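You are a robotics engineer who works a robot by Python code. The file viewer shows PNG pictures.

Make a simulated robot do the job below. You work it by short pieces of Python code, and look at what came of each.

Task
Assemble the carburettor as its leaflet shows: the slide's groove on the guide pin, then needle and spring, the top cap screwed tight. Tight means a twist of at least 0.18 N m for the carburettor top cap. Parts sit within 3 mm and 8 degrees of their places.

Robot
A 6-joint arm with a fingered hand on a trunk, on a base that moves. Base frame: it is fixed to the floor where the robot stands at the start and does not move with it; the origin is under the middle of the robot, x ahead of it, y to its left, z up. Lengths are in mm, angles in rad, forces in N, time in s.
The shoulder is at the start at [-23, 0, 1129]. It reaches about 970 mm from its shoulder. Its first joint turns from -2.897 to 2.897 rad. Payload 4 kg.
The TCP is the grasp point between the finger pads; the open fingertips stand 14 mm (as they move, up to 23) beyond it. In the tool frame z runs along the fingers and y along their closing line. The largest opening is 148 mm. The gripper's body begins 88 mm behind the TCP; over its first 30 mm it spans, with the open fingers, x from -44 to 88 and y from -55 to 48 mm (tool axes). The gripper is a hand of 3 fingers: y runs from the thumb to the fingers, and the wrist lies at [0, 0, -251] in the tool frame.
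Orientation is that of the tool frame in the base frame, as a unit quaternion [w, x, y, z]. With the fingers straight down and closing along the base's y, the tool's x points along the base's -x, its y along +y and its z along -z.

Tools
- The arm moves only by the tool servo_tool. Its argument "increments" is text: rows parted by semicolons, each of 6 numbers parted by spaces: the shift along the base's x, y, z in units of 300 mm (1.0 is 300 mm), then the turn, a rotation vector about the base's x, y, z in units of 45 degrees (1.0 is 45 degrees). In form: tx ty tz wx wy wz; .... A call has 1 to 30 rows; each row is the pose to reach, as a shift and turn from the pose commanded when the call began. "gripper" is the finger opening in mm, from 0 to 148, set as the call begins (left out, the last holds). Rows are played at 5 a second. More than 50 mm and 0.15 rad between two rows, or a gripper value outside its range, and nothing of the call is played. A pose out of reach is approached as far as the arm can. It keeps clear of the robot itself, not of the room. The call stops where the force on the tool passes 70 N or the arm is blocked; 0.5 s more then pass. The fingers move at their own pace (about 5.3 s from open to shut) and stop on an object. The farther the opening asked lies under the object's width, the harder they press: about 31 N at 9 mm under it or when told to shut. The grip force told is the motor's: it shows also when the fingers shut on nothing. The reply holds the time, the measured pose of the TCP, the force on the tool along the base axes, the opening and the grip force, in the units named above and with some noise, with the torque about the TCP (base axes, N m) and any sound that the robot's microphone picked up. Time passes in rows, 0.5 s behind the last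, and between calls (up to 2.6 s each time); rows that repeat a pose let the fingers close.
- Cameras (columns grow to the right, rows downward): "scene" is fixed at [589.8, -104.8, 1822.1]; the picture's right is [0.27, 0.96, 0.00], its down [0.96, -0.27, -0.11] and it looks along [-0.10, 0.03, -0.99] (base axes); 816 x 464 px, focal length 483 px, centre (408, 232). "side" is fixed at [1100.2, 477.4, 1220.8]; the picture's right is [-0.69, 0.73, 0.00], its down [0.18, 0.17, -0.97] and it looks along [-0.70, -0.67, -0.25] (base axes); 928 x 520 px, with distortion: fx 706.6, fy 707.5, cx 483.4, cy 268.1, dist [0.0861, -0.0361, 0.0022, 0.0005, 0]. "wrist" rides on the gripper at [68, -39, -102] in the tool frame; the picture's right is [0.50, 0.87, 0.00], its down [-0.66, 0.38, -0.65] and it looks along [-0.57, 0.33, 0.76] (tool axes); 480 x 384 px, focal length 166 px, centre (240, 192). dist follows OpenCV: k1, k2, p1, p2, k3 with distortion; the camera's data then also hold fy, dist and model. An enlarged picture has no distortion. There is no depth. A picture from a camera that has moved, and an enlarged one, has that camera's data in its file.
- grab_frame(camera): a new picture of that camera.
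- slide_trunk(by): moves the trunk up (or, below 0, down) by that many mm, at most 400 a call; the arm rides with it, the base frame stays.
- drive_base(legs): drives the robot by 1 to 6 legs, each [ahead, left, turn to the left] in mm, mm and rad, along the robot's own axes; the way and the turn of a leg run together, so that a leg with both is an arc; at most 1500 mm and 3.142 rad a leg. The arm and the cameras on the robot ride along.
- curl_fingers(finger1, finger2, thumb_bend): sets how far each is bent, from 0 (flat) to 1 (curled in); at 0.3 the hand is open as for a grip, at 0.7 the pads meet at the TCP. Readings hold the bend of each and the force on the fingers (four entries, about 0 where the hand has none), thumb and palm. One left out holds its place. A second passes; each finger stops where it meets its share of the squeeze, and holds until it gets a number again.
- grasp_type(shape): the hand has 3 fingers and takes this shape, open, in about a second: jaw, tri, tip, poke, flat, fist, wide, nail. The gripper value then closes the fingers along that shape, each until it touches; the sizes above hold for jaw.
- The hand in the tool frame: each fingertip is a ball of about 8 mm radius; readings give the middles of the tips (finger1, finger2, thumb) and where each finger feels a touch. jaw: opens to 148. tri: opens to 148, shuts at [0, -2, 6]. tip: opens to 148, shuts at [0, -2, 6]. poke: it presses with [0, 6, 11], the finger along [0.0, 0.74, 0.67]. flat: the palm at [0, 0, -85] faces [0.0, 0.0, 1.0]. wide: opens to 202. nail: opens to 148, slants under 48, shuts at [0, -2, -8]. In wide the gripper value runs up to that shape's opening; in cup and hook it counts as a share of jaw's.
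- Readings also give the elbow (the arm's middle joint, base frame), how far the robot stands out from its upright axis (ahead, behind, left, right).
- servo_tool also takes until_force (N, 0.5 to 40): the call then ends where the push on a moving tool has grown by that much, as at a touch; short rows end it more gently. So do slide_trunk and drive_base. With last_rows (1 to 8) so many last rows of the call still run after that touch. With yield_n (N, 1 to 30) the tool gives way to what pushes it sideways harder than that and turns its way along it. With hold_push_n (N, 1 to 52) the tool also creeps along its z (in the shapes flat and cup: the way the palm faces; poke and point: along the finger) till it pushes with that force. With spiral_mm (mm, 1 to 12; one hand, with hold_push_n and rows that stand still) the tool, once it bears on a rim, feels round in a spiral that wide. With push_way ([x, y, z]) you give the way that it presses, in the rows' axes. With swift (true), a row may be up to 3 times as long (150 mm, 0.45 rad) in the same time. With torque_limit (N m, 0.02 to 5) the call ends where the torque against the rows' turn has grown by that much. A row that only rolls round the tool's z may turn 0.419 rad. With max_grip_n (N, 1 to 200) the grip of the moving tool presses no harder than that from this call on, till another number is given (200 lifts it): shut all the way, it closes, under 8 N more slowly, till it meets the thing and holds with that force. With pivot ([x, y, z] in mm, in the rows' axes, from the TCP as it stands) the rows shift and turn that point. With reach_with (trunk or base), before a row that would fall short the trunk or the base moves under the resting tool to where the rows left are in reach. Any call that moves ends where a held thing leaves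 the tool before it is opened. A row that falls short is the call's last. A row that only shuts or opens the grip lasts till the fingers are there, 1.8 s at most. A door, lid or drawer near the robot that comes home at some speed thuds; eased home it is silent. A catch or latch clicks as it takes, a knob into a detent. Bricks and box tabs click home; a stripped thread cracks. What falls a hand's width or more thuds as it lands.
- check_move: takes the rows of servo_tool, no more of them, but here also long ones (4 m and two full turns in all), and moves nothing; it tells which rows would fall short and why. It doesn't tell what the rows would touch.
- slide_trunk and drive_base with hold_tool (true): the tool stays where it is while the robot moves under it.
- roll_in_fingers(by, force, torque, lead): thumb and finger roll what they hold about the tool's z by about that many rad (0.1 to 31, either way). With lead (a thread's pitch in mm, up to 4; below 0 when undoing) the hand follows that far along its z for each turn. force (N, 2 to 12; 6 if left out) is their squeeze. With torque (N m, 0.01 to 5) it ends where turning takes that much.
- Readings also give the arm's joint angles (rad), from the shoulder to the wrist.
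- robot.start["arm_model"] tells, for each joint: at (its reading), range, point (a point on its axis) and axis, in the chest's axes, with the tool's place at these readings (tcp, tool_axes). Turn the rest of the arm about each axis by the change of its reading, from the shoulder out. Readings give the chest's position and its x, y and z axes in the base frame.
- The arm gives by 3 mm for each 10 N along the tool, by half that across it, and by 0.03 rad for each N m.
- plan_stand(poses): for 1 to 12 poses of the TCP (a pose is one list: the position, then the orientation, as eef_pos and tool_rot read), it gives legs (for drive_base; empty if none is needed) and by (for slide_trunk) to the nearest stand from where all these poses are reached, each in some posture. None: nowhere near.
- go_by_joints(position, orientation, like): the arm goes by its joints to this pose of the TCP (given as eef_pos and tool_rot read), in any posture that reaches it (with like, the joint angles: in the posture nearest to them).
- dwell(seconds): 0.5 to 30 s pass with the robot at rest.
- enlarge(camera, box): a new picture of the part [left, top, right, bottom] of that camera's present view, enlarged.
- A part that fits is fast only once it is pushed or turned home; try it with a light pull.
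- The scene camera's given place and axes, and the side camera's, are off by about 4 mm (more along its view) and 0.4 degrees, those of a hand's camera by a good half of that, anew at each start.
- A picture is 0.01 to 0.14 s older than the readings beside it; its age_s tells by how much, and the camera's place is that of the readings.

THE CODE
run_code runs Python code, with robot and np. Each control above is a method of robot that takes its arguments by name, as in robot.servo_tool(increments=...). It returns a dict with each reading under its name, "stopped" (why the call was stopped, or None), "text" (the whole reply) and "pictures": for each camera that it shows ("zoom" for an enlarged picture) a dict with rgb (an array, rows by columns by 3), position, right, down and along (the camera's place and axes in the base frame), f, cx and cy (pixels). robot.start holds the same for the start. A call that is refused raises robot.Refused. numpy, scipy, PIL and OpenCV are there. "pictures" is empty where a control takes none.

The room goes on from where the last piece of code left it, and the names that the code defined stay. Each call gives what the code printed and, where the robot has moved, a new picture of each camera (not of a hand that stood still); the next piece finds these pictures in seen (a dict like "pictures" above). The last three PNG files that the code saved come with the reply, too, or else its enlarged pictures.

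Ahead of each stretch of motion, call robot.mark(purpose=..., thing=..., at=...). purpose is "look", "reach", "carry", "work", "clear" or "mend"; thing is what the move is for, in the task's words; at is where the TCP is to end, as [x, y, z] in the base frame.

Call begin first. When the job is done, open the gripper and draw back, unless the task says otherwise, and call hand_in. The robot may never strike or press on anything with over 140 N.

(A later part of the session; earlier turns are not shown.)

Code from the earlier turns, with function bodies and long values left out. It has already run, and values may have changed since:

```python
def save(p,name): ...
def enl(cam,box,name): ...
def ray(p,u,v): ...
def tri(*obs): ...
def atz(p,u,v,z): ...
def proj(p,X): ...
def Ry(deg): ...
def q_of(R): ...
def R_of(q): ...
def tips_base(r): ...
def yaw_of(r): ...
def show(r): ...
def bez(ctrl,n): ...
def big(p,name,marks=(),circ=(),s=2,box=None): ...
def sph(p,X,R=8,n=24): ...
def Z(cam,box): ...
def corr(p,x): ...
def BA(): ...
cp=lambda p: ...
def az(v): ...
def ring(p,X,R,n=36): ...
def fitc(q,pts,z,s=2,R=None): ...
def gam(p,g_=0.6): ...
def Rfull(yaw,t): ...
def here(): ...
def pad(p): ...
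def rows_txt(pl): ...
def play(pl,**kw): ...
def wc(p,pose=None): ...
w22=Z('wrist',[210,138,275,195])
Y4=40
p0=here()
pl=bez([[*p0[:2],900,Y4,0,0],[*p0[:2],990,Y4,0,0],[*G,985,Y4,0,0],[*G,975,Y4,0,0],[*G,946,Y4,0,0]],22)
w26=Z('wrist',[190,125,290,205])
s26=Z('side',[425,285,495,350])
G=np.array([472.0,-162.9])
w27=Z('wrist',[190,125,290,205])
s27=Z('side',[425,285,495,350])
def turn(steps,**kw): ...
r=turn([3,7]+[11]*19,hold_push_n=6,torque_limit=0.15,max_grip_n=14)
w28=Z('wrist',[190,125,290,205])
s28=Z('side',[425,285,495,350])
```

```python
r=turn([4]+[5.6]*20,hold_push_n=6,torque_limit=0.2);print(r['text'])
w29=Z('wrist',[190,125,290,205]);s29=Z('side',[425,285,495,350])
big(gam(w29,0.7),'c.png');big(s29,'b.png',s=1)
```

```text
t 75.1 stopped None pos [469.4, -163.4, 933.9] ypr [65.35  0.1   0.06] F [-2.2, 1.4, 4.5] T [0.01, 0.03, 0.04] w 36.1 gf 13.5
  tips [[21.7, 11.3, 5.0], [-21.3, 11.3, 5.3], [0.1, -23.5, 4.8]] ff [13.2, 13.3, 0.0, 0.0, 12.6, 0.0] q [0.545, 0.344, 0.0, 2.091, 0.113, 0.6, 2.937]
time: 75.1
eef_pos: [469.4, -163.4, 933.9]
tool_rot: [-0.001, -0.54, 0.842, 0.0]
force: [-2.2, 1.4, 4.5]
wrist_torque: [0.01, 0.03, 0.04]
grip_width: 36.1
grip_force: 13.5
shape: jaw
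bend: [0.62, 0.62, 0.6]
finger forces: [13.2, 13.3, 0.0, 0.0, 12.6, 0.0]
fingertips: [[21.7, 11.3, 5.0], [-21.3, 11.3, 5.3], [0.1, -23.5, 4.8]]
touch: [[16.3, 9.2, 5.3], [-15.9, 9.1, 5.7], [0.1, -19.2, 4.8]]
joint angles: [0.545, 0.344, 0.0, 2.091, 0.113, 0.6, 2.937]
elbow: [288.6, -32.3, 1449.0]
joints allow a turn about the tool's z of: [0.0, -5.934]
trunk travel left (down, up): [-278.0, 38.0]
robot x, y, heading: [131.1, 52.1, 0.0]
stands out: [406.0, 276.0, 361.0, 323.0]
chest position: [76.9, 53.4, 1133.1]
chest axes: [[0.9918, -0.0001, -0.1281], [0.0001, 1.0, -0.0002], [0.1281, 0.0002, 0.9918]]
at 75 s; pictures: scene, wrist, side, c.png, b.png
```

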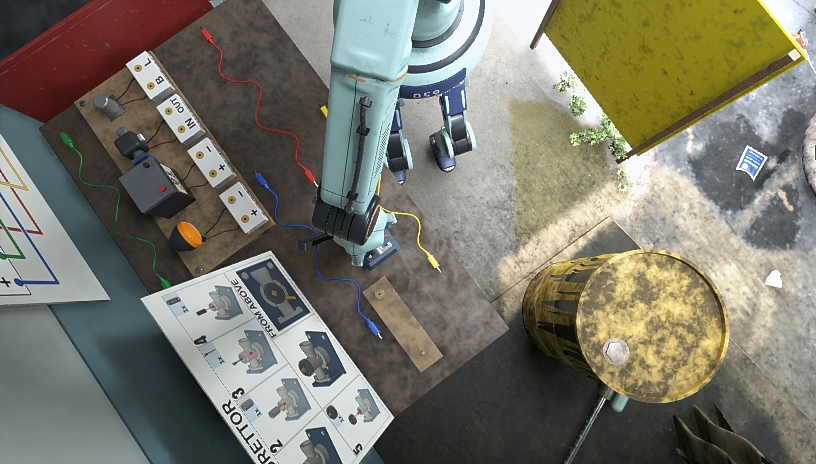

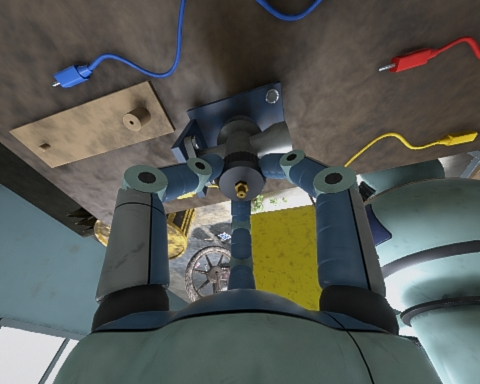

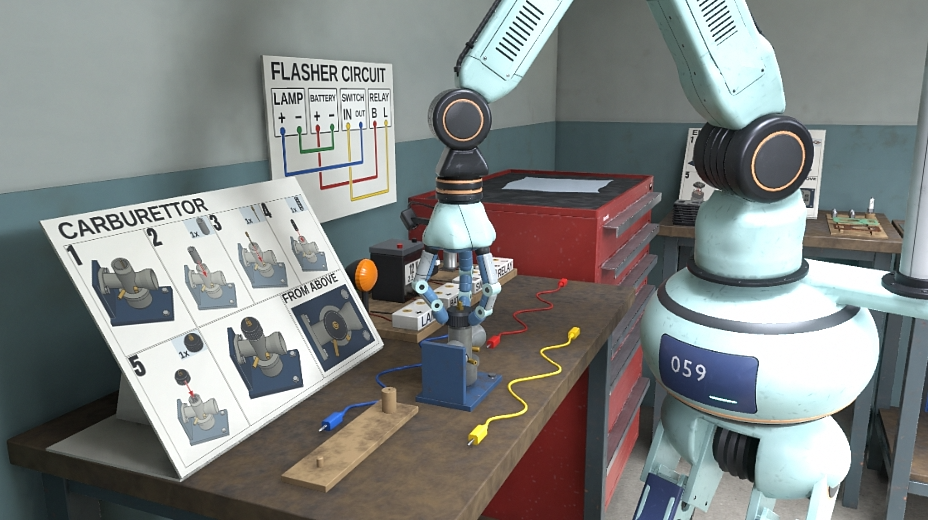

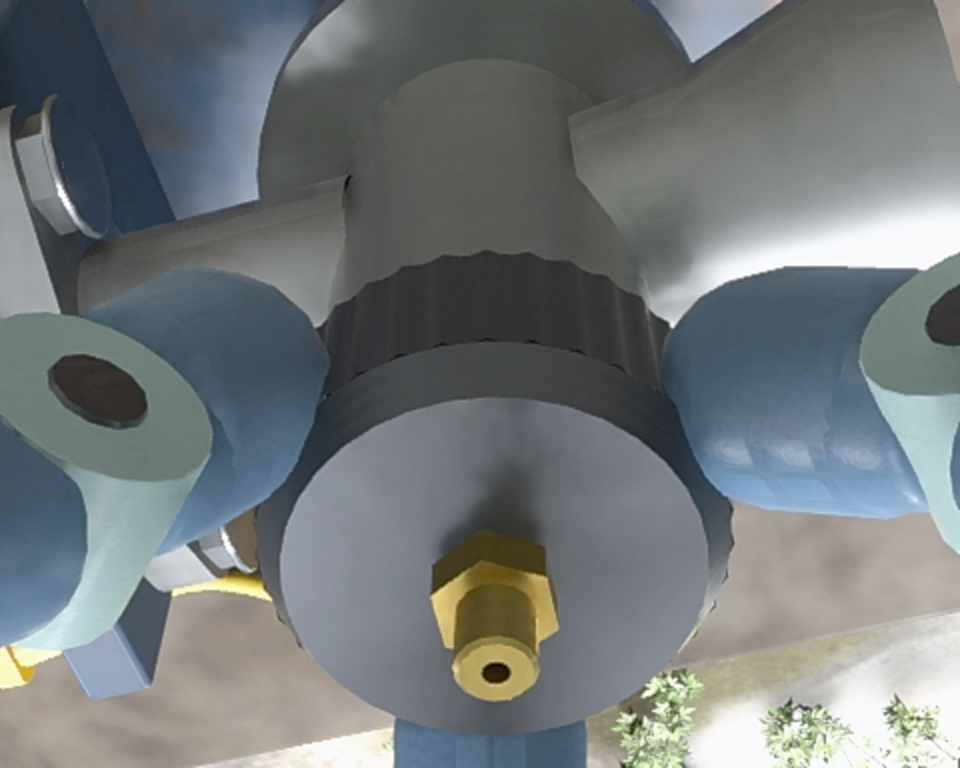

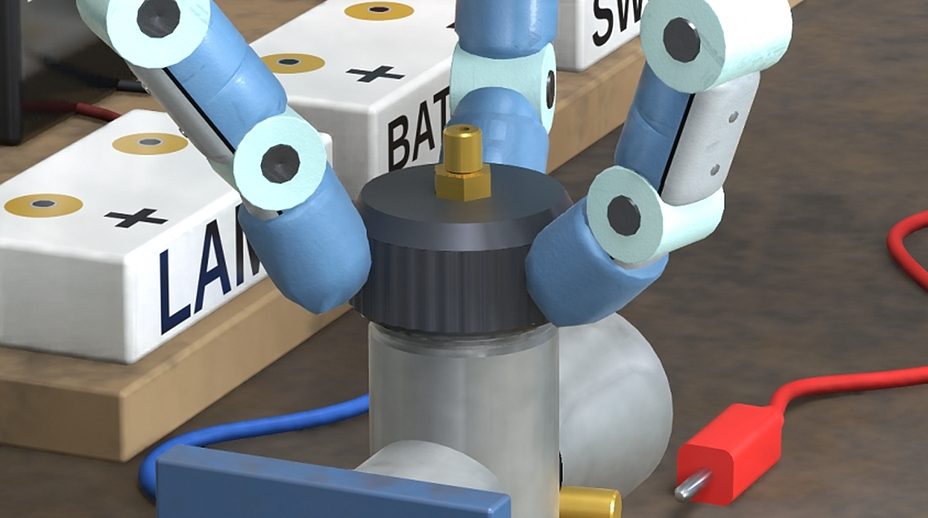

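```python
print(here())
p0=here();p0[2]+=0.8
r=play([p0]*2,gripper=50)
s30=Z('side',[425,285,495,350])
r=turn(-np.array([10]+[22.5]*14+[8]))
r=play([here()]*4,gripper=0,max_grip_n=14);print(r['text'])
w31=Z('wrist',[190,125,290,205]);s31=Z('side',[425,285,495,350])
big(gam(w31,0.7),'c.png');big(s31,'b.png',s=1)
```

```text
[ 469.4  -163.4   933.9  -294.65    0.      0.  ]
t 77.3 stopped None pos [470.4, -163.0, 931.3] ypr [65.25  0.19  0.12] F [0.2, 0.5, -0.5] T [0.0, -0.02, -0.04] w 49.4 gf 0.2
  tips [[28.9, 15.7, 5.7], [-29.0, 15.3, 5.1], [-0.2, -32.5, 6.3]] ff [0.0, 0.0, 0.0, 0.0, 0.0, 0.1] q [0.545, 0.346, 0.0, 2.094, 0.113, 0.597, 2.939]
t 81.1 stopped None pos [471.3, -163.6, 930.1] ypr [38.28 -0.07 -0.15] F [0.0, 0.1, 0.0] T [0.02, -0.02, -0.02] w 49.4 gf 0.1
  tips [[28.2, 16.0, 5.8], [-29.0, 15.3, 5.1], [-0.2, -32.5, 6.3]] ff [0.0, 0.1, 0.0, 0.0, 0.0, 0.0] q [0.546, 0.347, 0.0, 2.094, 0.12, 0.588, -2.882]
t 82.8 stopped None pos [471.1, -163.8, 929.9] ypr [38.17 -0.1  -0.4 ] F [-0.6, -1.0, -0.6] T [-0.05, 0.0, -0.04] w 32.1 gf 9.7
  tips [[22.5, 13.2, 6.4], [-21.8, 14.1, 6.2], [0.6, -23.2, 5.2]] ff [9.8, 8.2, 0.0, 0.0, 9.3, 0.1] q [0.546, 0.347, 0.0, 2.096, 0.12, 0.586, -2.88]
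time: 82.8
eef_pos: [471.1, -163.8, 929.9]
tool_rot: [0.002, -0.327, 0.945, -0.003]
force: [-0.6, -1.0, -0.6]
mean force: [-0.34, -0.37, -0.08]
wrist_torque: [-0.05, 0.0, -0.04]
grip_width: 32.1
grip_force: 9.7
shape: jaw
bend: [0.61, 0.61, 0.62]
finger forces: [9.8, 8.2, 0.0, 0.0, 9.3, 0.1]
fingertips: [[22.5, 13.2, 6.4], [-21.8, 14.1, 6.2], [0.6, -23.2, 5.2]]
touch: [[17.4, 9.5, 6.2], [-16.2, 10.2, 6.1], [-1.0, -18.3, 5.2]]
joint angles: [0.546, 0.347, 0.0, 2.096, 0.12, 0.586, -2.88]
elbow: [288.6, -32.3, 1449.0]
joints allow a turn about the tool's z of: [5.76, 0.0]
trunk travel left (down, up): [-278.0, 39.0]
robot x, y, heading: [131.1, 52.1, 0.0]
stands out: [401.0, 275.0, 361.0, 318.0]
chest position: [77.3, 53.1, 1133.1]
chest axes: [[0.9917, -0.0001, -0.1285], [0.0001, 1.0, 0.0001], [0.1285, -0.0001, 0.9917]]
at 83 s; pictures: scene, wrist, side, c.png, b.png
```

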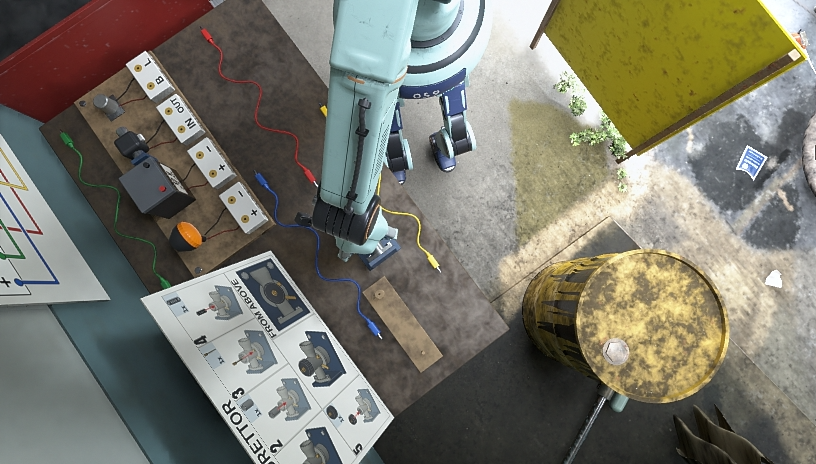

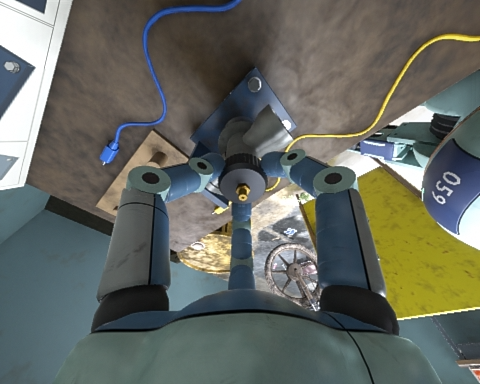

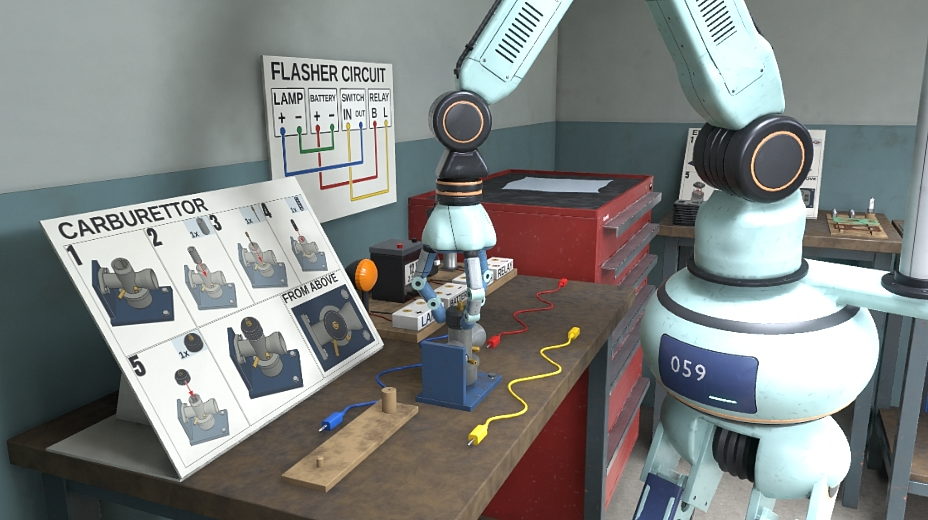

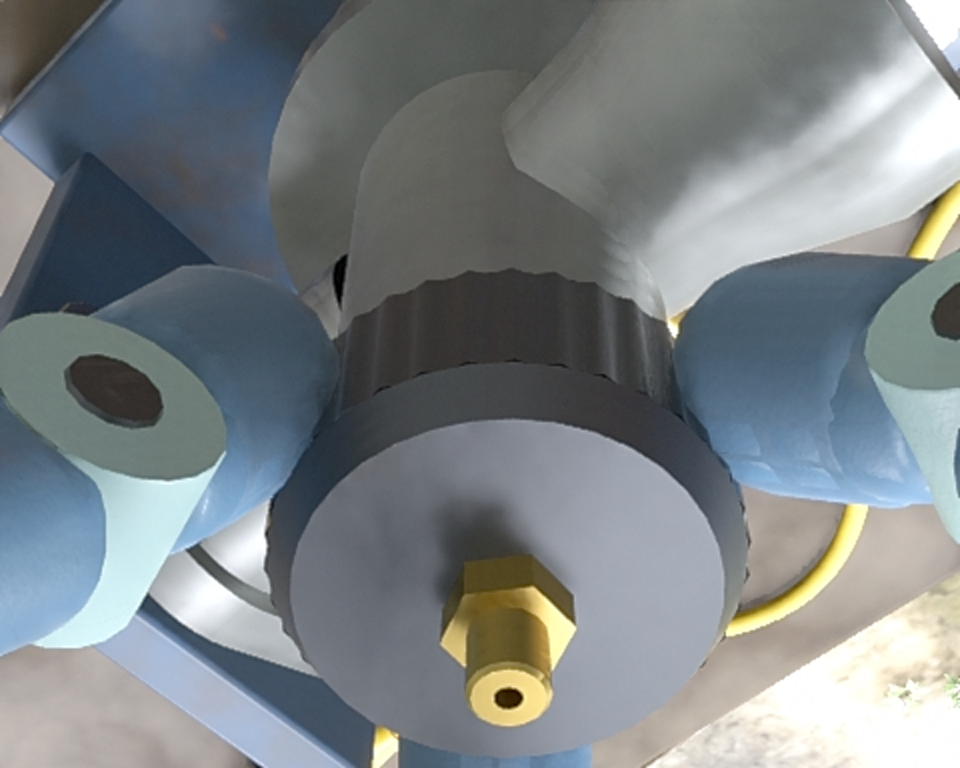

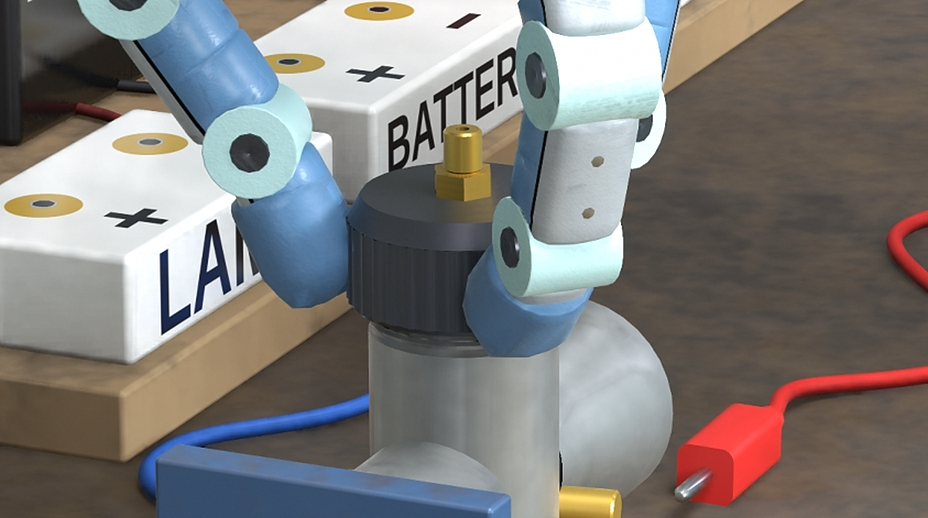

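```python
p0=here()
pl=[[*(p0[:3]+np.array([-0.8,0.4,0])*min(1,(i+1)/12)),p0[3]-a_] for i,a_ in enumerate(np.cumsum([2,4]+[5.6]*28))]
r=play(pl,hold_push_n=4,torque_limit=0.2);print(r['text'])
w32=Z('wrist',[190,125,290,205]);s32=Z('side',[425,285,495,350])
big(gam(w32,0.7),'c.png');big(s32,'b.png',s=1)
```

```text
t 89.2 stopped None pos [469.8, -162.5, 929.9] ypr [-124.82   -0.15   -0.21] F [-0.8, 0.5, 3.5] T [0.05, 0.02, 0.08] w 33.7 gf 14.3
  tips [[20.8, 11.7, 6.2], [-21.6, 11.4, 5.6], [-0.2, -22.9, 4.7]] ff [14.1, 12.8, 0.1, 0.1, 14.2, 0.0] q [0.545, 0.351, 0.0, 2.094, 0.113, 0.592, -0.028]
time: 89.2
eef_pos: [469.8, -162.5, 929.9]
tool_rot: [-0.001, 0.886, 0.463, -0.002]
force: [-0.8, 0.5, 3.5]
wrist_torque: [0.05, 0.02, 0.08]
grip_width: 33.7
grip_force: 14.3
shape: jaw
bend: [0.61, 0.61, 0.61]
finger forces: [14.1, 12.8, 0.1, 0.1, 14.2, 0.0]
fingertips: [[20.8, 11.7, 6.2], [-21.6, 11.4, 5.6], [-0.2, -22.9, 4.7]]
touch: [[16.3, 8.5, 6.1], [-16.1, 10.7, 4.3], [0.1, -17.4, 4.3]]
joint angles: [0.545, 0.351, 0.0, 2.094, 0.113, 0.592, -0.028]
elbow: [288.5, -33.0, 1448.0]
joints allow a turn about the tool's z of: [2.967, -2.967]
trunk travel left (down, up): [-278.0, 39.0]
robot x, y, heading: [131.1, 52.1, 0.0]
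stands out: [403.0, 275.0, 361.0, 281.0]
chest position: [77.2, 53.3, 1133.1]
chest axes: [[0.9917, -0.0001, -0.1284], [0.0001, 1.0, -0.0001], [0.1284, 0.0001, 0.9917]]
at 89 s; pictures: scene, wrist, side, c.png, b.png
```

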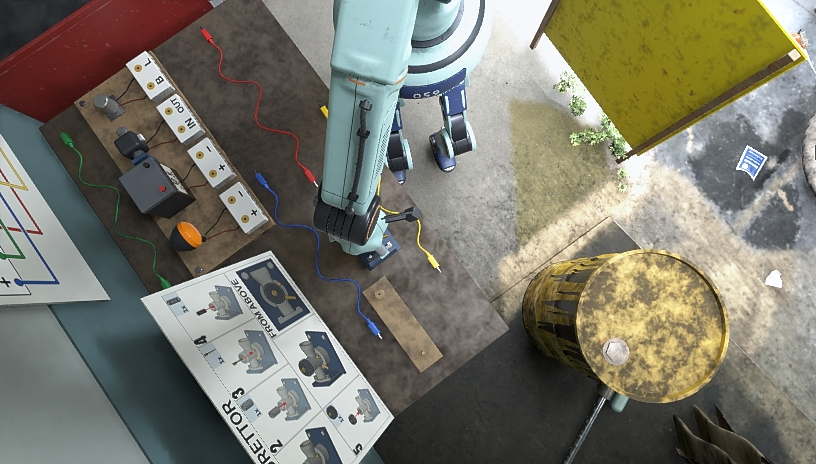

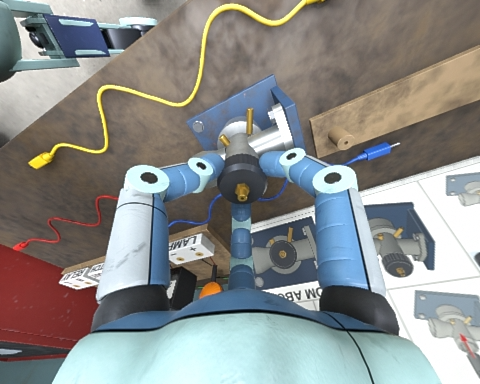

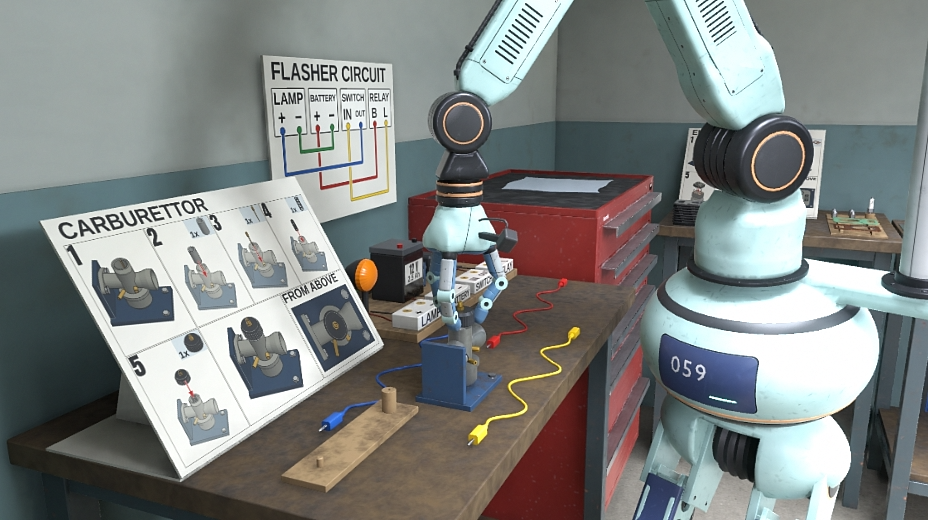

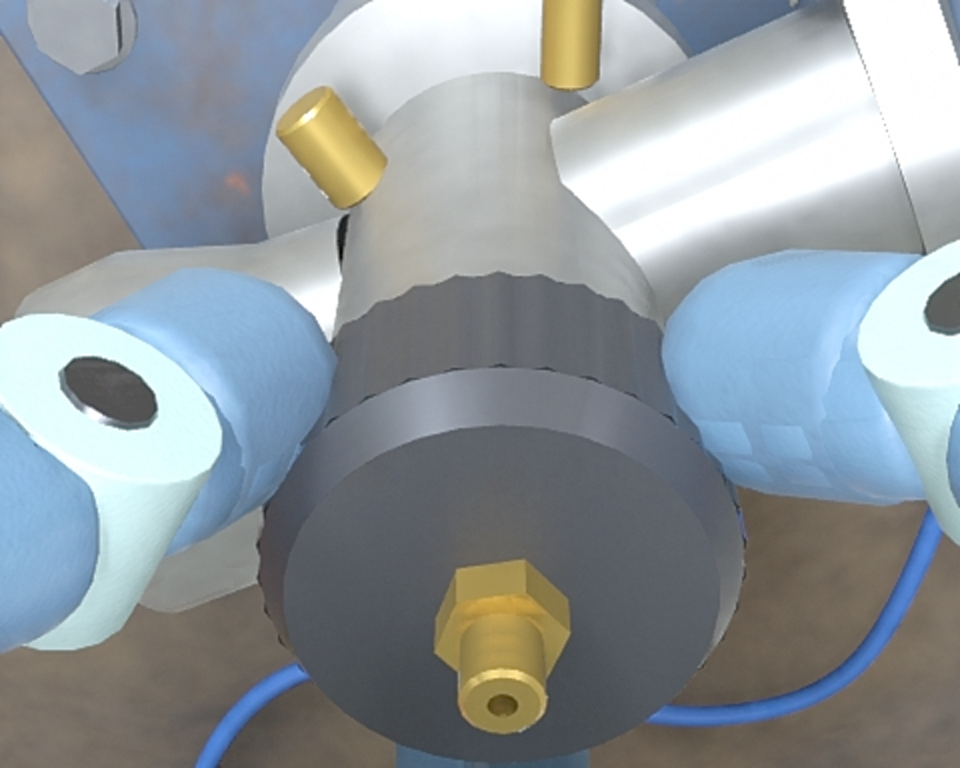

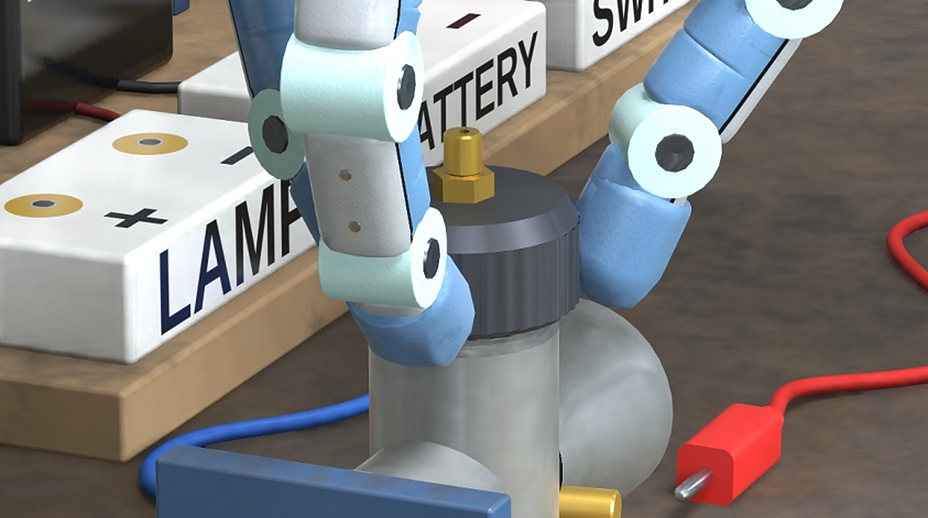

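```python
r=turn([2,3,3,4,4,4]+[5.5]*24,hold_push_n=4,torque_limit=0.18);print(r['text'])
w33=Z('wrist',[190,125,290,205]);s33=Z('side',[425,285,495,350])
big(gam(w33,0.7),'c.png');big(s33,'b.png',s=1)
```

```text
t 95.7 stopped None pos [470.6, -163.1, 929.7] ypr [82.94 -0.09 -0.08] F [1.2, -0.6, 2.5] T [-0.01, -0.01, 0.03] w 33.8 gf 14.4
  tips [[21.4, 10.9, 5.3], [-21.6, 11.4, 5.6], [-0.2, -22.9, 4.7]] ff [13.8, 12.9, 0.1, 0.1, 15.0, 0.0] q [0.546, 0.353, 0.0, 2.094, 0.124, 0.586, 2.618]
time: 95.7
eef_pos: [470.6, -163.1, 929.7]
tool_rot: [0.001, -0.662, 0.749, 0.0]
force: [1.2, -0.6, 2.5]
wrist_torque: [-0.01, -0.01, 0.03]
grip_width: 33.8
grip_force: 14.4
shape: jaw
bend: [0.61, 0.62, 0.61]
finger forces: [13.8, 12.9, 0.1, 0.1, 15.0, 0.0]
fingertips: [[21.4, 10.9, 5.3], [-21.6, 11.4, 5.6], [-0.2, -22.9, 4.7]]
touch: [[17.1, 8.2, 5.5], [-15.9, 9.9, 5.0], [0.0, -18.0, 4.8]]
joint angles: [0.546, 0.353, 0.0, 2.094, 0.124, 0.586, 2.618]
elbow: [288.5, -33.0, 1448.0]
joints allow a turn about the tool's z of: [0.349, -5.585]
trunk travel left (down, up): [-278.0, 39.0]
robot x, y, heading: [131.1, 52.1, 0.0]
stands out: [408.0, 275.0, 361.0, 314.0]
chest position: [77.3, 53.2, 1133.1]
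chest axes: [[0.9917, -0.0001, -0.1285], [0.0001, 1.0, 0.0], [0.1285, 0.0, 0.9917]]
at 96 s; pictures: scene, wrist, side, c.png, b.png
```

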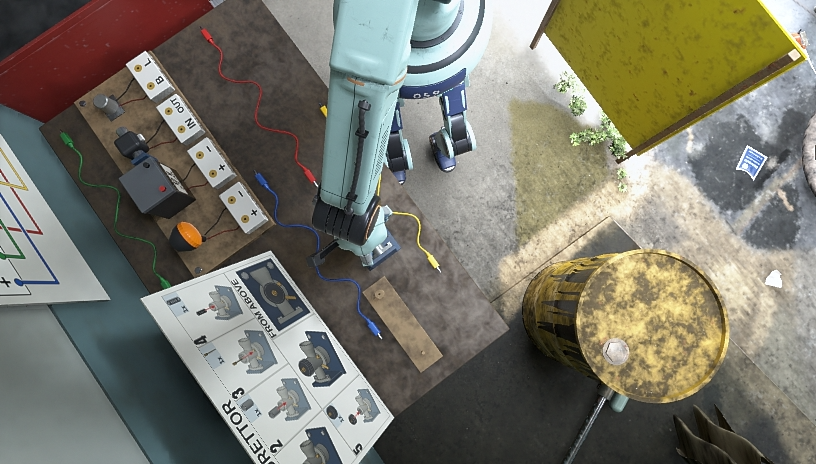

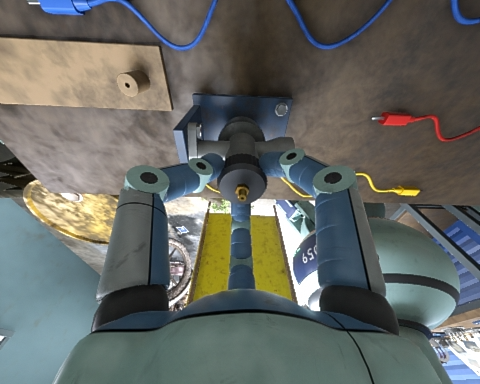

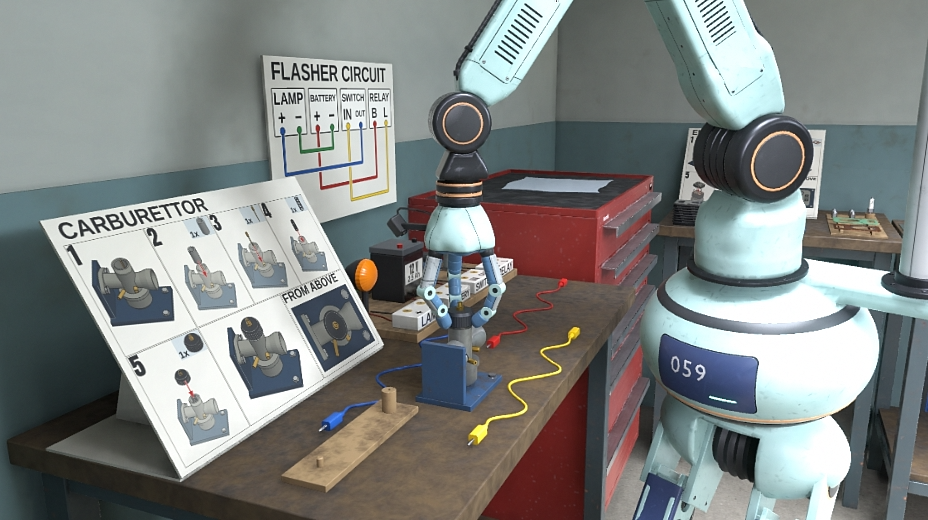

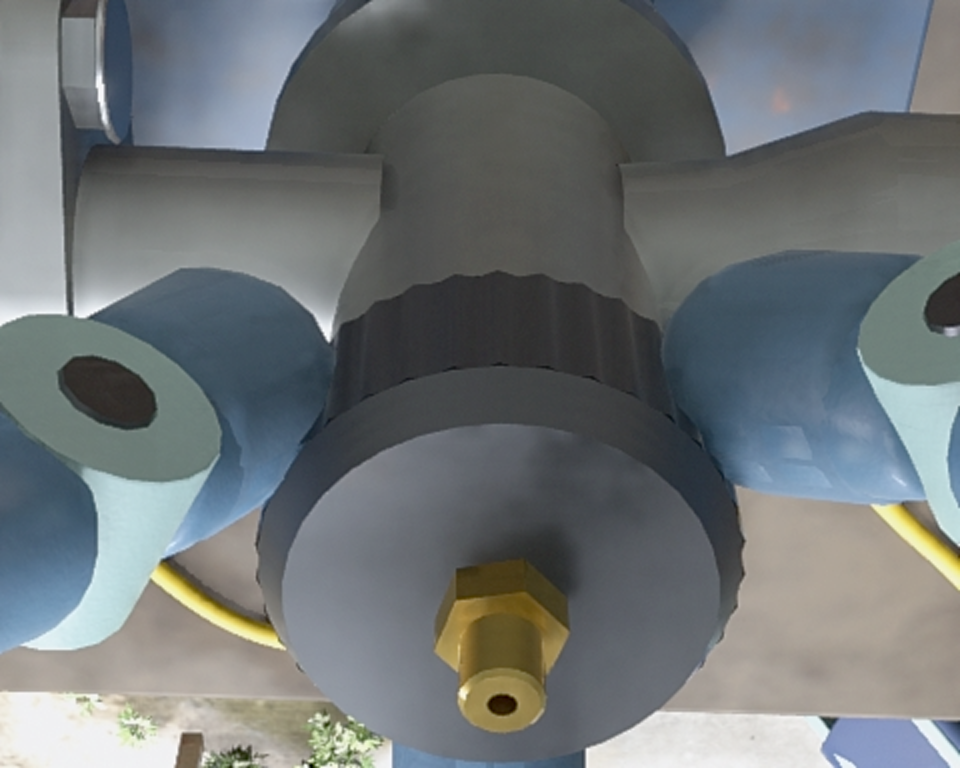

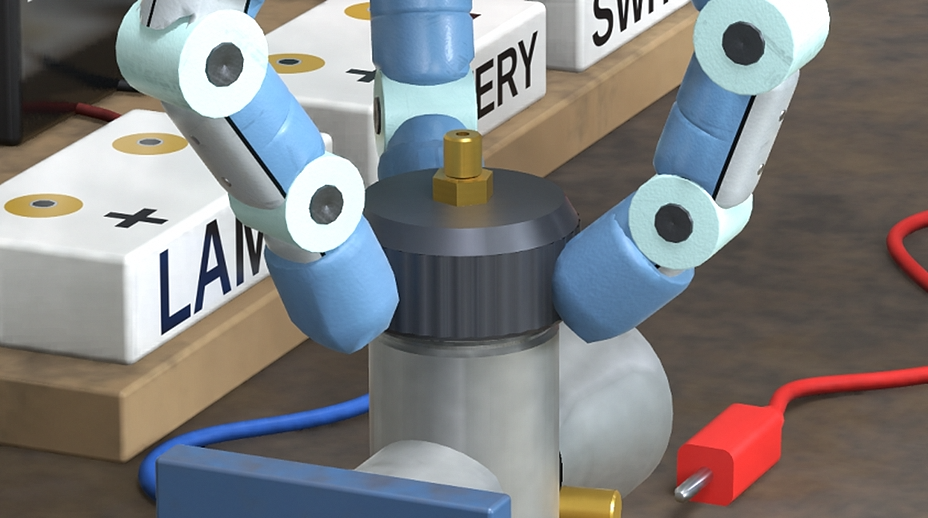

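```python
def regrip(back=333,up=2.5):
    p0=here();p0[2]+=up
    play([p0]*2,gripper=50)
    n_=int(np.ceil((back-18)/22.5));turn(-np.array([10]+[(back-18)/n_]*n_+[8]))
    return play([here()]*4,gripper=0,max_grip_n=14)
r=turn([3,5,5,4],hold_push_n=3,torque_limit=0.2)
if r['stopped'] is None and r['wrist_torque'][2]<0.15:
    regrip()
    r=turn([2,4]+[5.6]*28,hold_push_n=3,torque_limit=0.22)
print(r['text'])
w34=Z('wrist',[190,125,290,205]);s34=Z('side',[425,285,495,350])
big(gam(w34,0.7),'c.png');big(s34,'b.png',s=1)
```

```text
t 96.9 stopped None pos [470.6, -163.3, 929.6] ypr [66.08 -0.19 -0.12] F [-0.8, 0.2, 3.7] T [0.01, -0.03, 0.04] w 33.8 gf 14.1
  tips [[21.1, 12.3, 5.0], [-21.6, 11.4, 5.6], [-0.2, -22.9, 4.7]] ff [13.9, 13.1, 0.1, 0.1, 14.7, 0.0] q [0.546, 0.351, 0.0, 2.098, 0.126, 0.583, 2.911]
t 97.7 stopped None pos [471.0, -162.2, 932.4] ypr [66.17 -0.19 -0.13] F [0.2, -0.7, 1.0] T [0.0, 0.04, -0.02] w 46.1 gf 0.0
  tips [[27.3, 14.7, 6.3], [-27.1, 14.6, 6.2], [-0.3, -31.1, 6.2]] ff [0.1, 0.1, 0.0, 0.0, 0.0, 0.1] q [0.548, 0.346, 0.0, 2.098, 0.124, 0.586, 2.911]
t 101.4 stopped None pos [471.3, -162.5, 930.7] ypr [39.15 -0.04  0.11] F [0.0, -0.8, -0.3] T [-0.03, -0.02, 0.01] w 50.1 gf 0.0
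  tips [[29.1, 16.1, 5.7], [-29.4, 15.5, 5.6], [-0.4, -32.9, 5.6]] ff [0.0, 0.0, 0.0, 0.1, 0.1, 0.0] q [0.546, 0.349, 0.0, 2.093, 0.124, 0.595, -2.901]
t 103.1 stopped None pos [471.3, -162.6, 930.3] ypr [38.9  -0.08  0.22] F [-0.3, 0.0, 0.3] T [-0.02, 0.02, 0.03] w 33.3 gf 9.9
  tips [[21.1, 12.9, 6.0], [-20.7, 11.9, 6.5], [0.1, -24.0, 6.0]] ff [9.1, 8.2, 0.1, 0.1, 9.4, 0.0] q [0.546, 0.351, 0.0, 2.093, 0.124, 0.593, -2.896]
t 109.5 stopped None pos [470.4, -163.7, 929.8] ypr [-123.38   -0.1    -0.05] F [-0.8, -1.3, 3.6] T [0.02, -0.02, 0.05] w 33.9 gf 13.4
  tips [[21.0, 12.5, 4.7], [-21.1, 12.5, 4.5], [0.1, -24.0, 6.0]] ff [13.5, 12.4, 0.1, 0.1, 13.5, 0.0] q [0.546, 0.353, 0.0, 2.094, 0.12, 0.59, -0.059]
time: 109.5
eef_pos: [470.4, -163.7, 929.8]
tool_rot: [0.0, 0.88, 0.474, -0.001]
force: [-0.8, -1.3, 3.6]
wrist_torque: [0.02, -0.02, 0.05]
grip_width: 33.9
grip_force: 13.4
shape: jaw
bend: [0.61, 0.62, 0.61]
finger forces: [13.5, 12.4, 0.1, 0.1, 13.5, 0.0]
fingertips: [[21.0, 12.5, 4.7], [-21.1, 12.5, 4.5], [0.1, -24.0, 6.0]]
touch: [[16.5, 9.2, 5.2], [-15.6, 10.0, 4.0], [-0.6, -19.5, 6.4]]
joint angles: [0.546, 0.353, 0.0, 2.094, 0.12, 0.59, -0.059]
elbow: [288.9, -34.9, 1446.4]
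joints allow a turn about the tool's z of: [2.967, -2.967]
trunk travel left (down, up): [-278.0, 39.0]
robot x, y, heading: [131.1, 52.1, 0.0]
stands out: [403.0, 275.0, 361.0, 281.0]
chest position: [77.2, 53.2, 1133.1]
chest axes: [[0.9917, -0.0001, -0.1284], [0.0001, 1.0, 0.0], [0.1284, 0.0, 0.9917]]
at 110 s; pictures: scene, wrist, side, c.png, b.png
```

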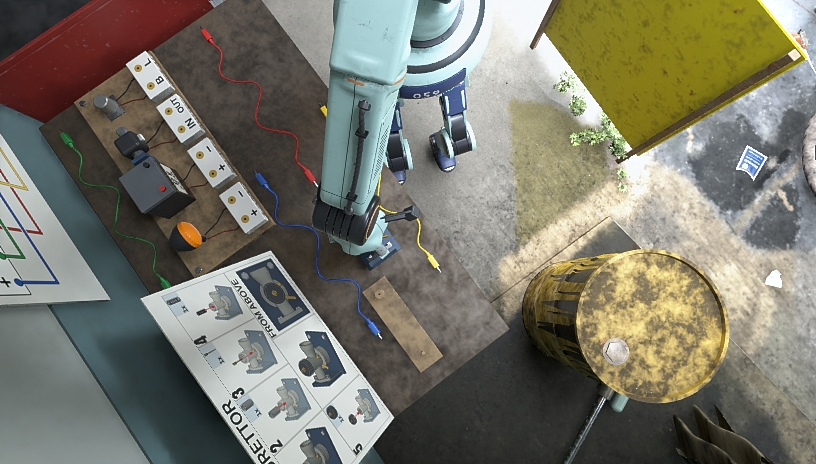

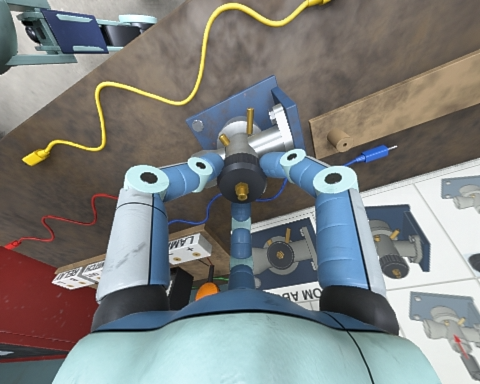

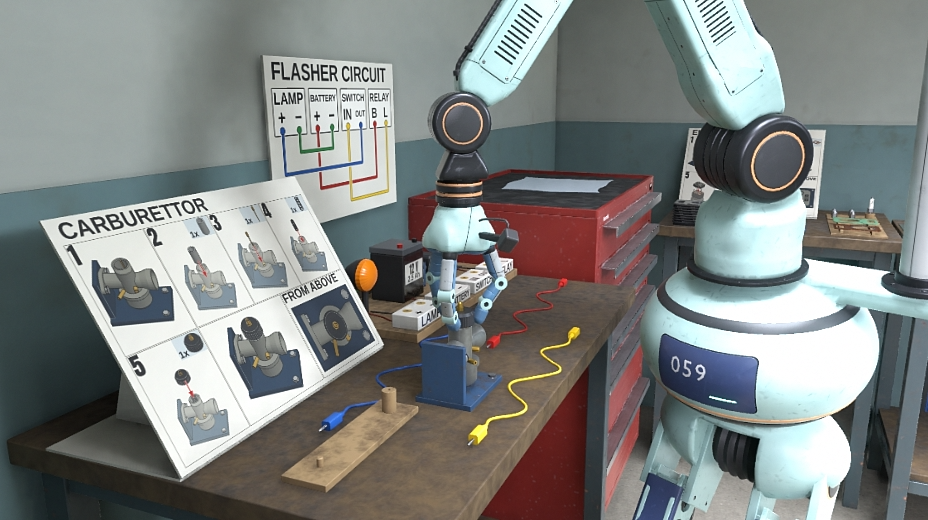

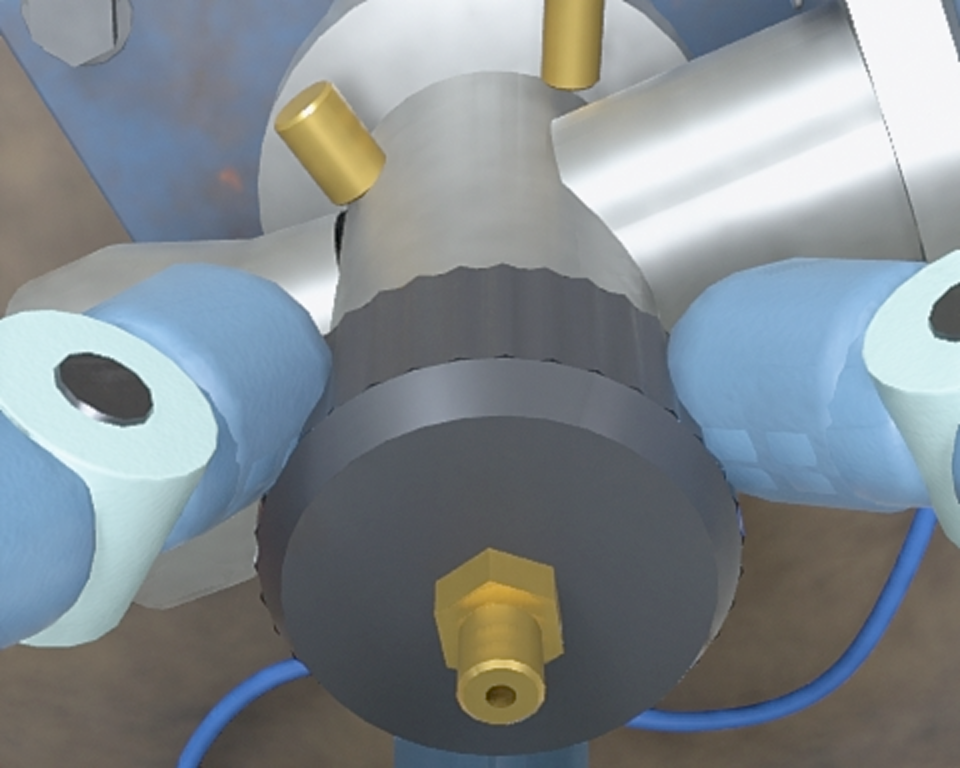

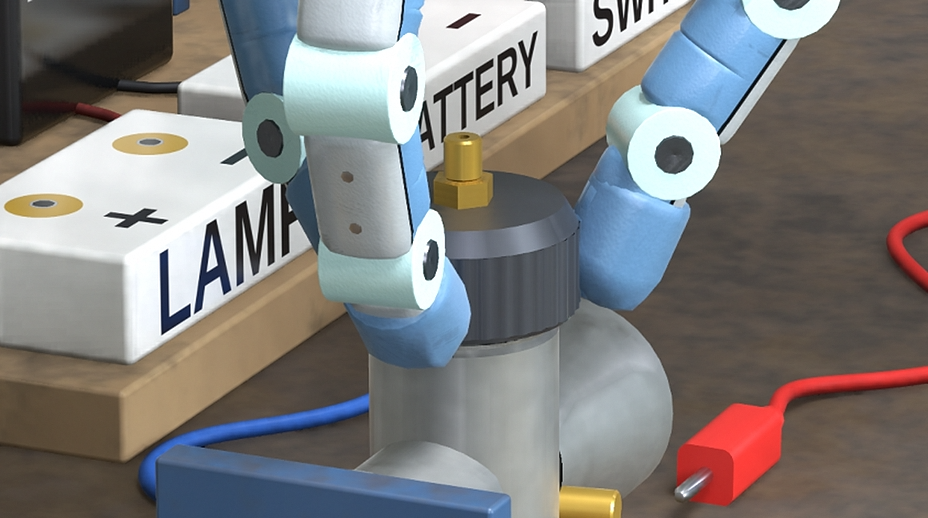

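```python
r=turn([4]+[5.7]*29,hold_push_n=3,torque_limit=0.19)
print(r['text'])
w35=Z('wrist',[190,125,290,205]);s35=Z('side',[425,285,495,350])
big(gam(w35,0.7),'c.png');big(s35,'b.png',s=1)
```

```text
t 115.9 stopped None pos [471.5, -162.6, 927.4] ypr [67.16  0.03 -0.25] F [1.1, -0.2, 3.7] T [-0.04, 0.02, 0.01] w 34.0 gf 14.2
  tips [[21.0, 12.5, 4.7], [-21.1, 12.5, 4.5], [0.1, -24.0, 6.0]] ff [13.5, 12.3, 0.0, 0.0, 14.5, 0.0] q [0.545, 0.351, 0.0, 2.098, 0.12, 0.581, 2.901]
time: 115.9
eef_pos: [471.5, -162.6, 927.4]
tool_rot: [0.001, -0.553, 0.833, -0.002]
force: [1.1, -0.2, 3.7]
wrist_torque: [-0.04, 0.02, 0.01]
grip_width: 34.0
grip_force: 14.2
shape: jaw
bend: [0.61, 0.62, 0.61]
finger forces: [13.5, 12.3, 0.0, 0.0, 14.5, 0.0]
fingertips: [[21.0, 12.5, 4.7], [-21.1, 12.5, 4.5], [0.1, -24.0, 6.0]]
touch: [[17.1, 8.9, 5.4], [-16.4, 10.1, 5.1], [-0.5, -19.1, 6.1]]
joint angles: [0.545, 0.351, 0.0, 2.098, 0.12, 0.581, 2.901]
elbow: [288.9, -34.9, 1446.4]
joints allow a turn about the tool's z of: [0.0, -5.934]
trunk travel left (down, up): [-278.0, 39.0]
robot x, y, heading: [131.1, 52.1, 0.0]
stands out: [406.0, 275.0, 361.0, 322.0]
chest position: [77.2, 53.3, 1133.1]
chest axes: [[0.9917, -0.0001, -0.1284], [0.0001, 1.0, -0.0001], [0.1284, 0.0001, 0.9917]]
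at 116 s; pictures: scene, wrist, side, c.png, b.png
```

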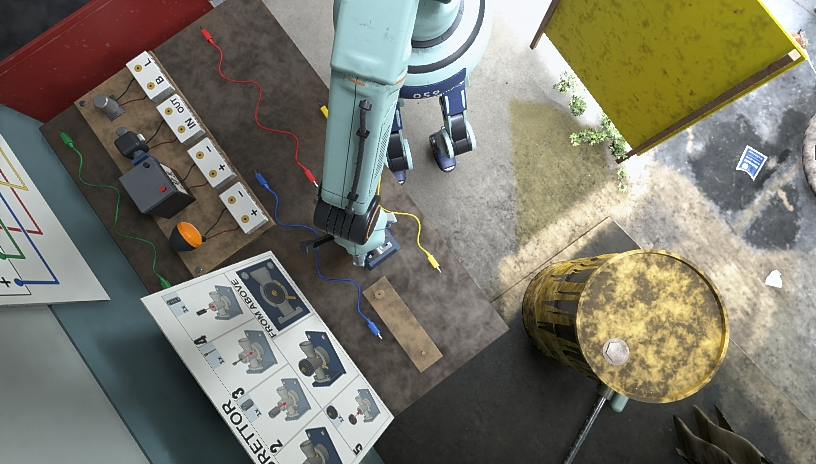

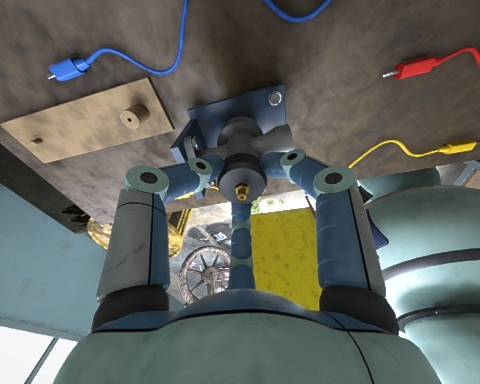

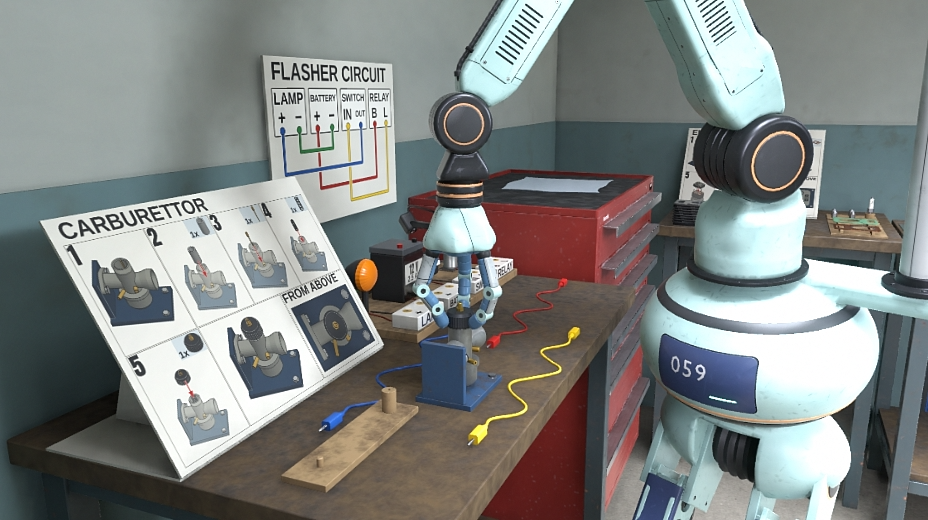

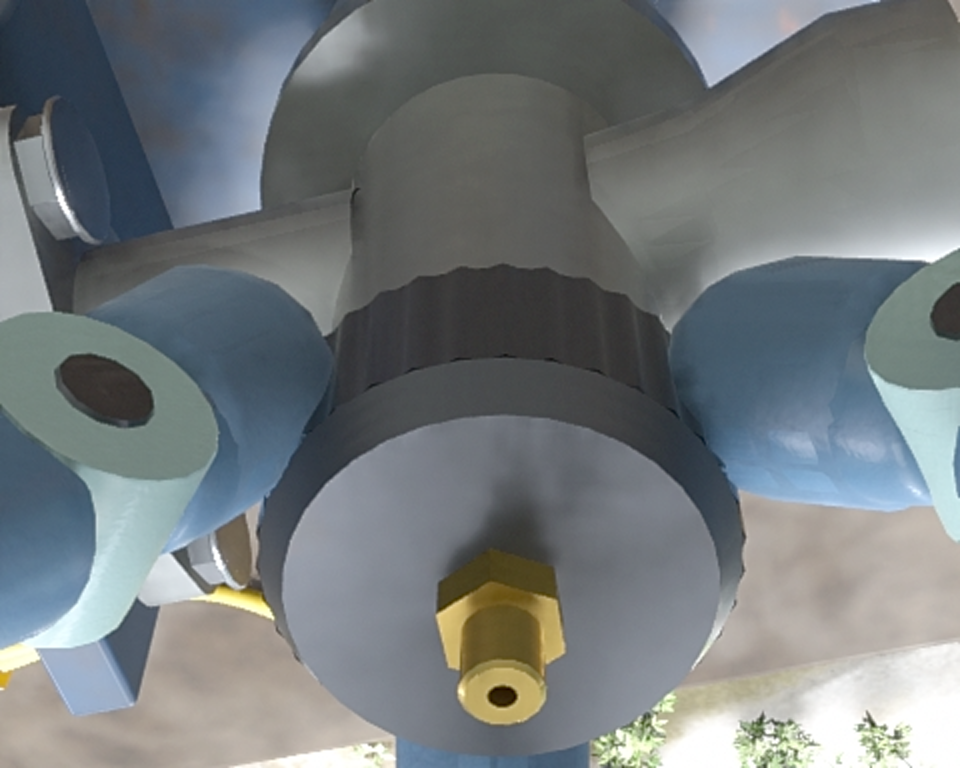

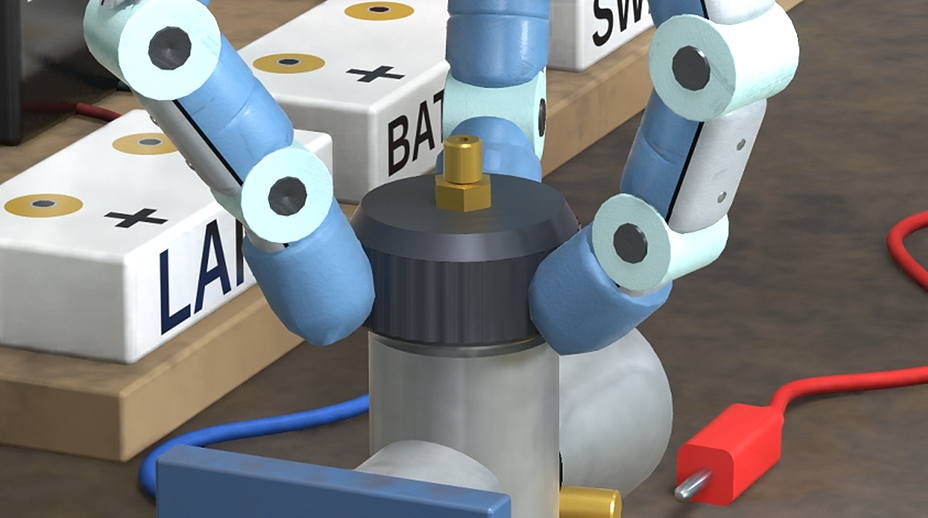

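```python
regrip(back=332,up=2.5)
r=turn([2,4]+[5.6]*28,hold_push_n=3,torque_limit=0.22)
print(r['text'])
w36=Z('wrist',[190,125,290,205]);s36=Z('side',[425,285,495,350])
big(gam(w36,0.7),'c.png');big(s36,'b.png',s=1)
```

```text
t 116.7 stopped None pos [471.5, -163.4, 931.1] ypr [67.16  0.13 -0.19] F [0.0, 0.5, -0.7] T [0.03, 0.0, 0.0] w 47.1 gf 0.0
  tips [[27.2, 14.6, 6.3], [-26.9, 14.7, 5.0], [0.0, -31.3, 6.6]] ff [0.0, 0.1, 0.0, 0.0, 0.0, 0.0] q [0.545, 0.347, 0.0, 2.098, 0.119, 0.585, 2.899]
t 120.3 stopped None pos [470.0, -163.6, 930.0] ypr [39.52  0.07  0.15] F [0.1, -0.2, 0.1] T [-0.01, 0.01, -0.01] w 49.7 gf 0.1
  tips [[29.0, 17.1, 5.4], [-28.9, 16.0, 5.1], [-0.3, -33.2, 6.3]] ff [0.0, 0.0, 0.1, 0.0, 0.0, 0.1] q [0.546, 0.349, 0.0, 2.094, 0.117, 0.592, -2.901]
t 122.1 stopped None pos [470.4, -163.6, 929.8] ypr [39.15  0.22  0.08] F [0.5, 1.2, 0.6] T [0.04, -0.02, -0.01] w 33.2 gf 11.6
  tips [[21.1, 11.8, 5.8], [-20.1, 12.3, 5.5], [-0.4, -24.4, 6.3]] ff [9.0, 10.8, 0.1, 0.1, 10.4, 0.0] q [0.546, 0.351, 0.0, 2.094, 0.119, 0.592, -2.896]
t 128.5 stopped None pos [471.0, -162.1, 928.9] ypr [-123.54   -0.26   -0.01] F [0.6, 0.5, 2.9] T [-0.04, 0.05, 0.03] w 33.6 gf 13.5
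  tips [[19.5, 11.4, 5.1], [-20.1, 12.3, 5.5], [-0.4, -24.4, 6.3]] ff [12.2, 14.3, 0.1, 0.1, 14.5, 0.1] q [0.543, 0.353, 0.0, 2.096, 0.113, 0.585, -0.047]
time: 128.5
eef_pos: [471.0, -162.1, 928.9]
tool_rot: [0.001, 0.881, 0.473, -0.002]
force: [0.6, 0.5, 2.9]
wrist_torque: [-0.04, 0.05, 0.03]
grip_width: 33.6
grip_force: 13.5
shape: jaw
bend: [0.62, 0.61, 0.61]
finger forces: [12.2, 14.3, 0.1, 0.1, 14.5, 0.1]
fingertips: [[19.5, 11.4, 5.1], [-20.1, 12.3, 5.5], [-0.4, -24.4, 6.3]]
touch: [[16.2, 9.2, 4.7], [-16.4, 9.5, 6.1], [-1.7, -18.7, 5.4]]
joint angles: [0.543, 0.353, 0.0, 2.096, 0.113, 0.585, -0.047]
elbow: [288.2, -34.2, 1445.8]
joints allow a turn about the tool's z of: [2.967, -2.967]
trunk travel left (down, up): [-278.0, 39.0]
robot x, y, heading: [131.1, 52.1, 0.0]
stands out: [404.0, 275.0, 361.0, 280.0]
chest position: [77.2, 53.3, 1133.1]
chest axes: [[0.9917, -0.0001, -0.1284], [0.0001, 1.0, -0.0001], [0.1284, 0.0001, 0.9917]]
at 129 s; pictures: scene, wrist, side, c.png, b.png
```

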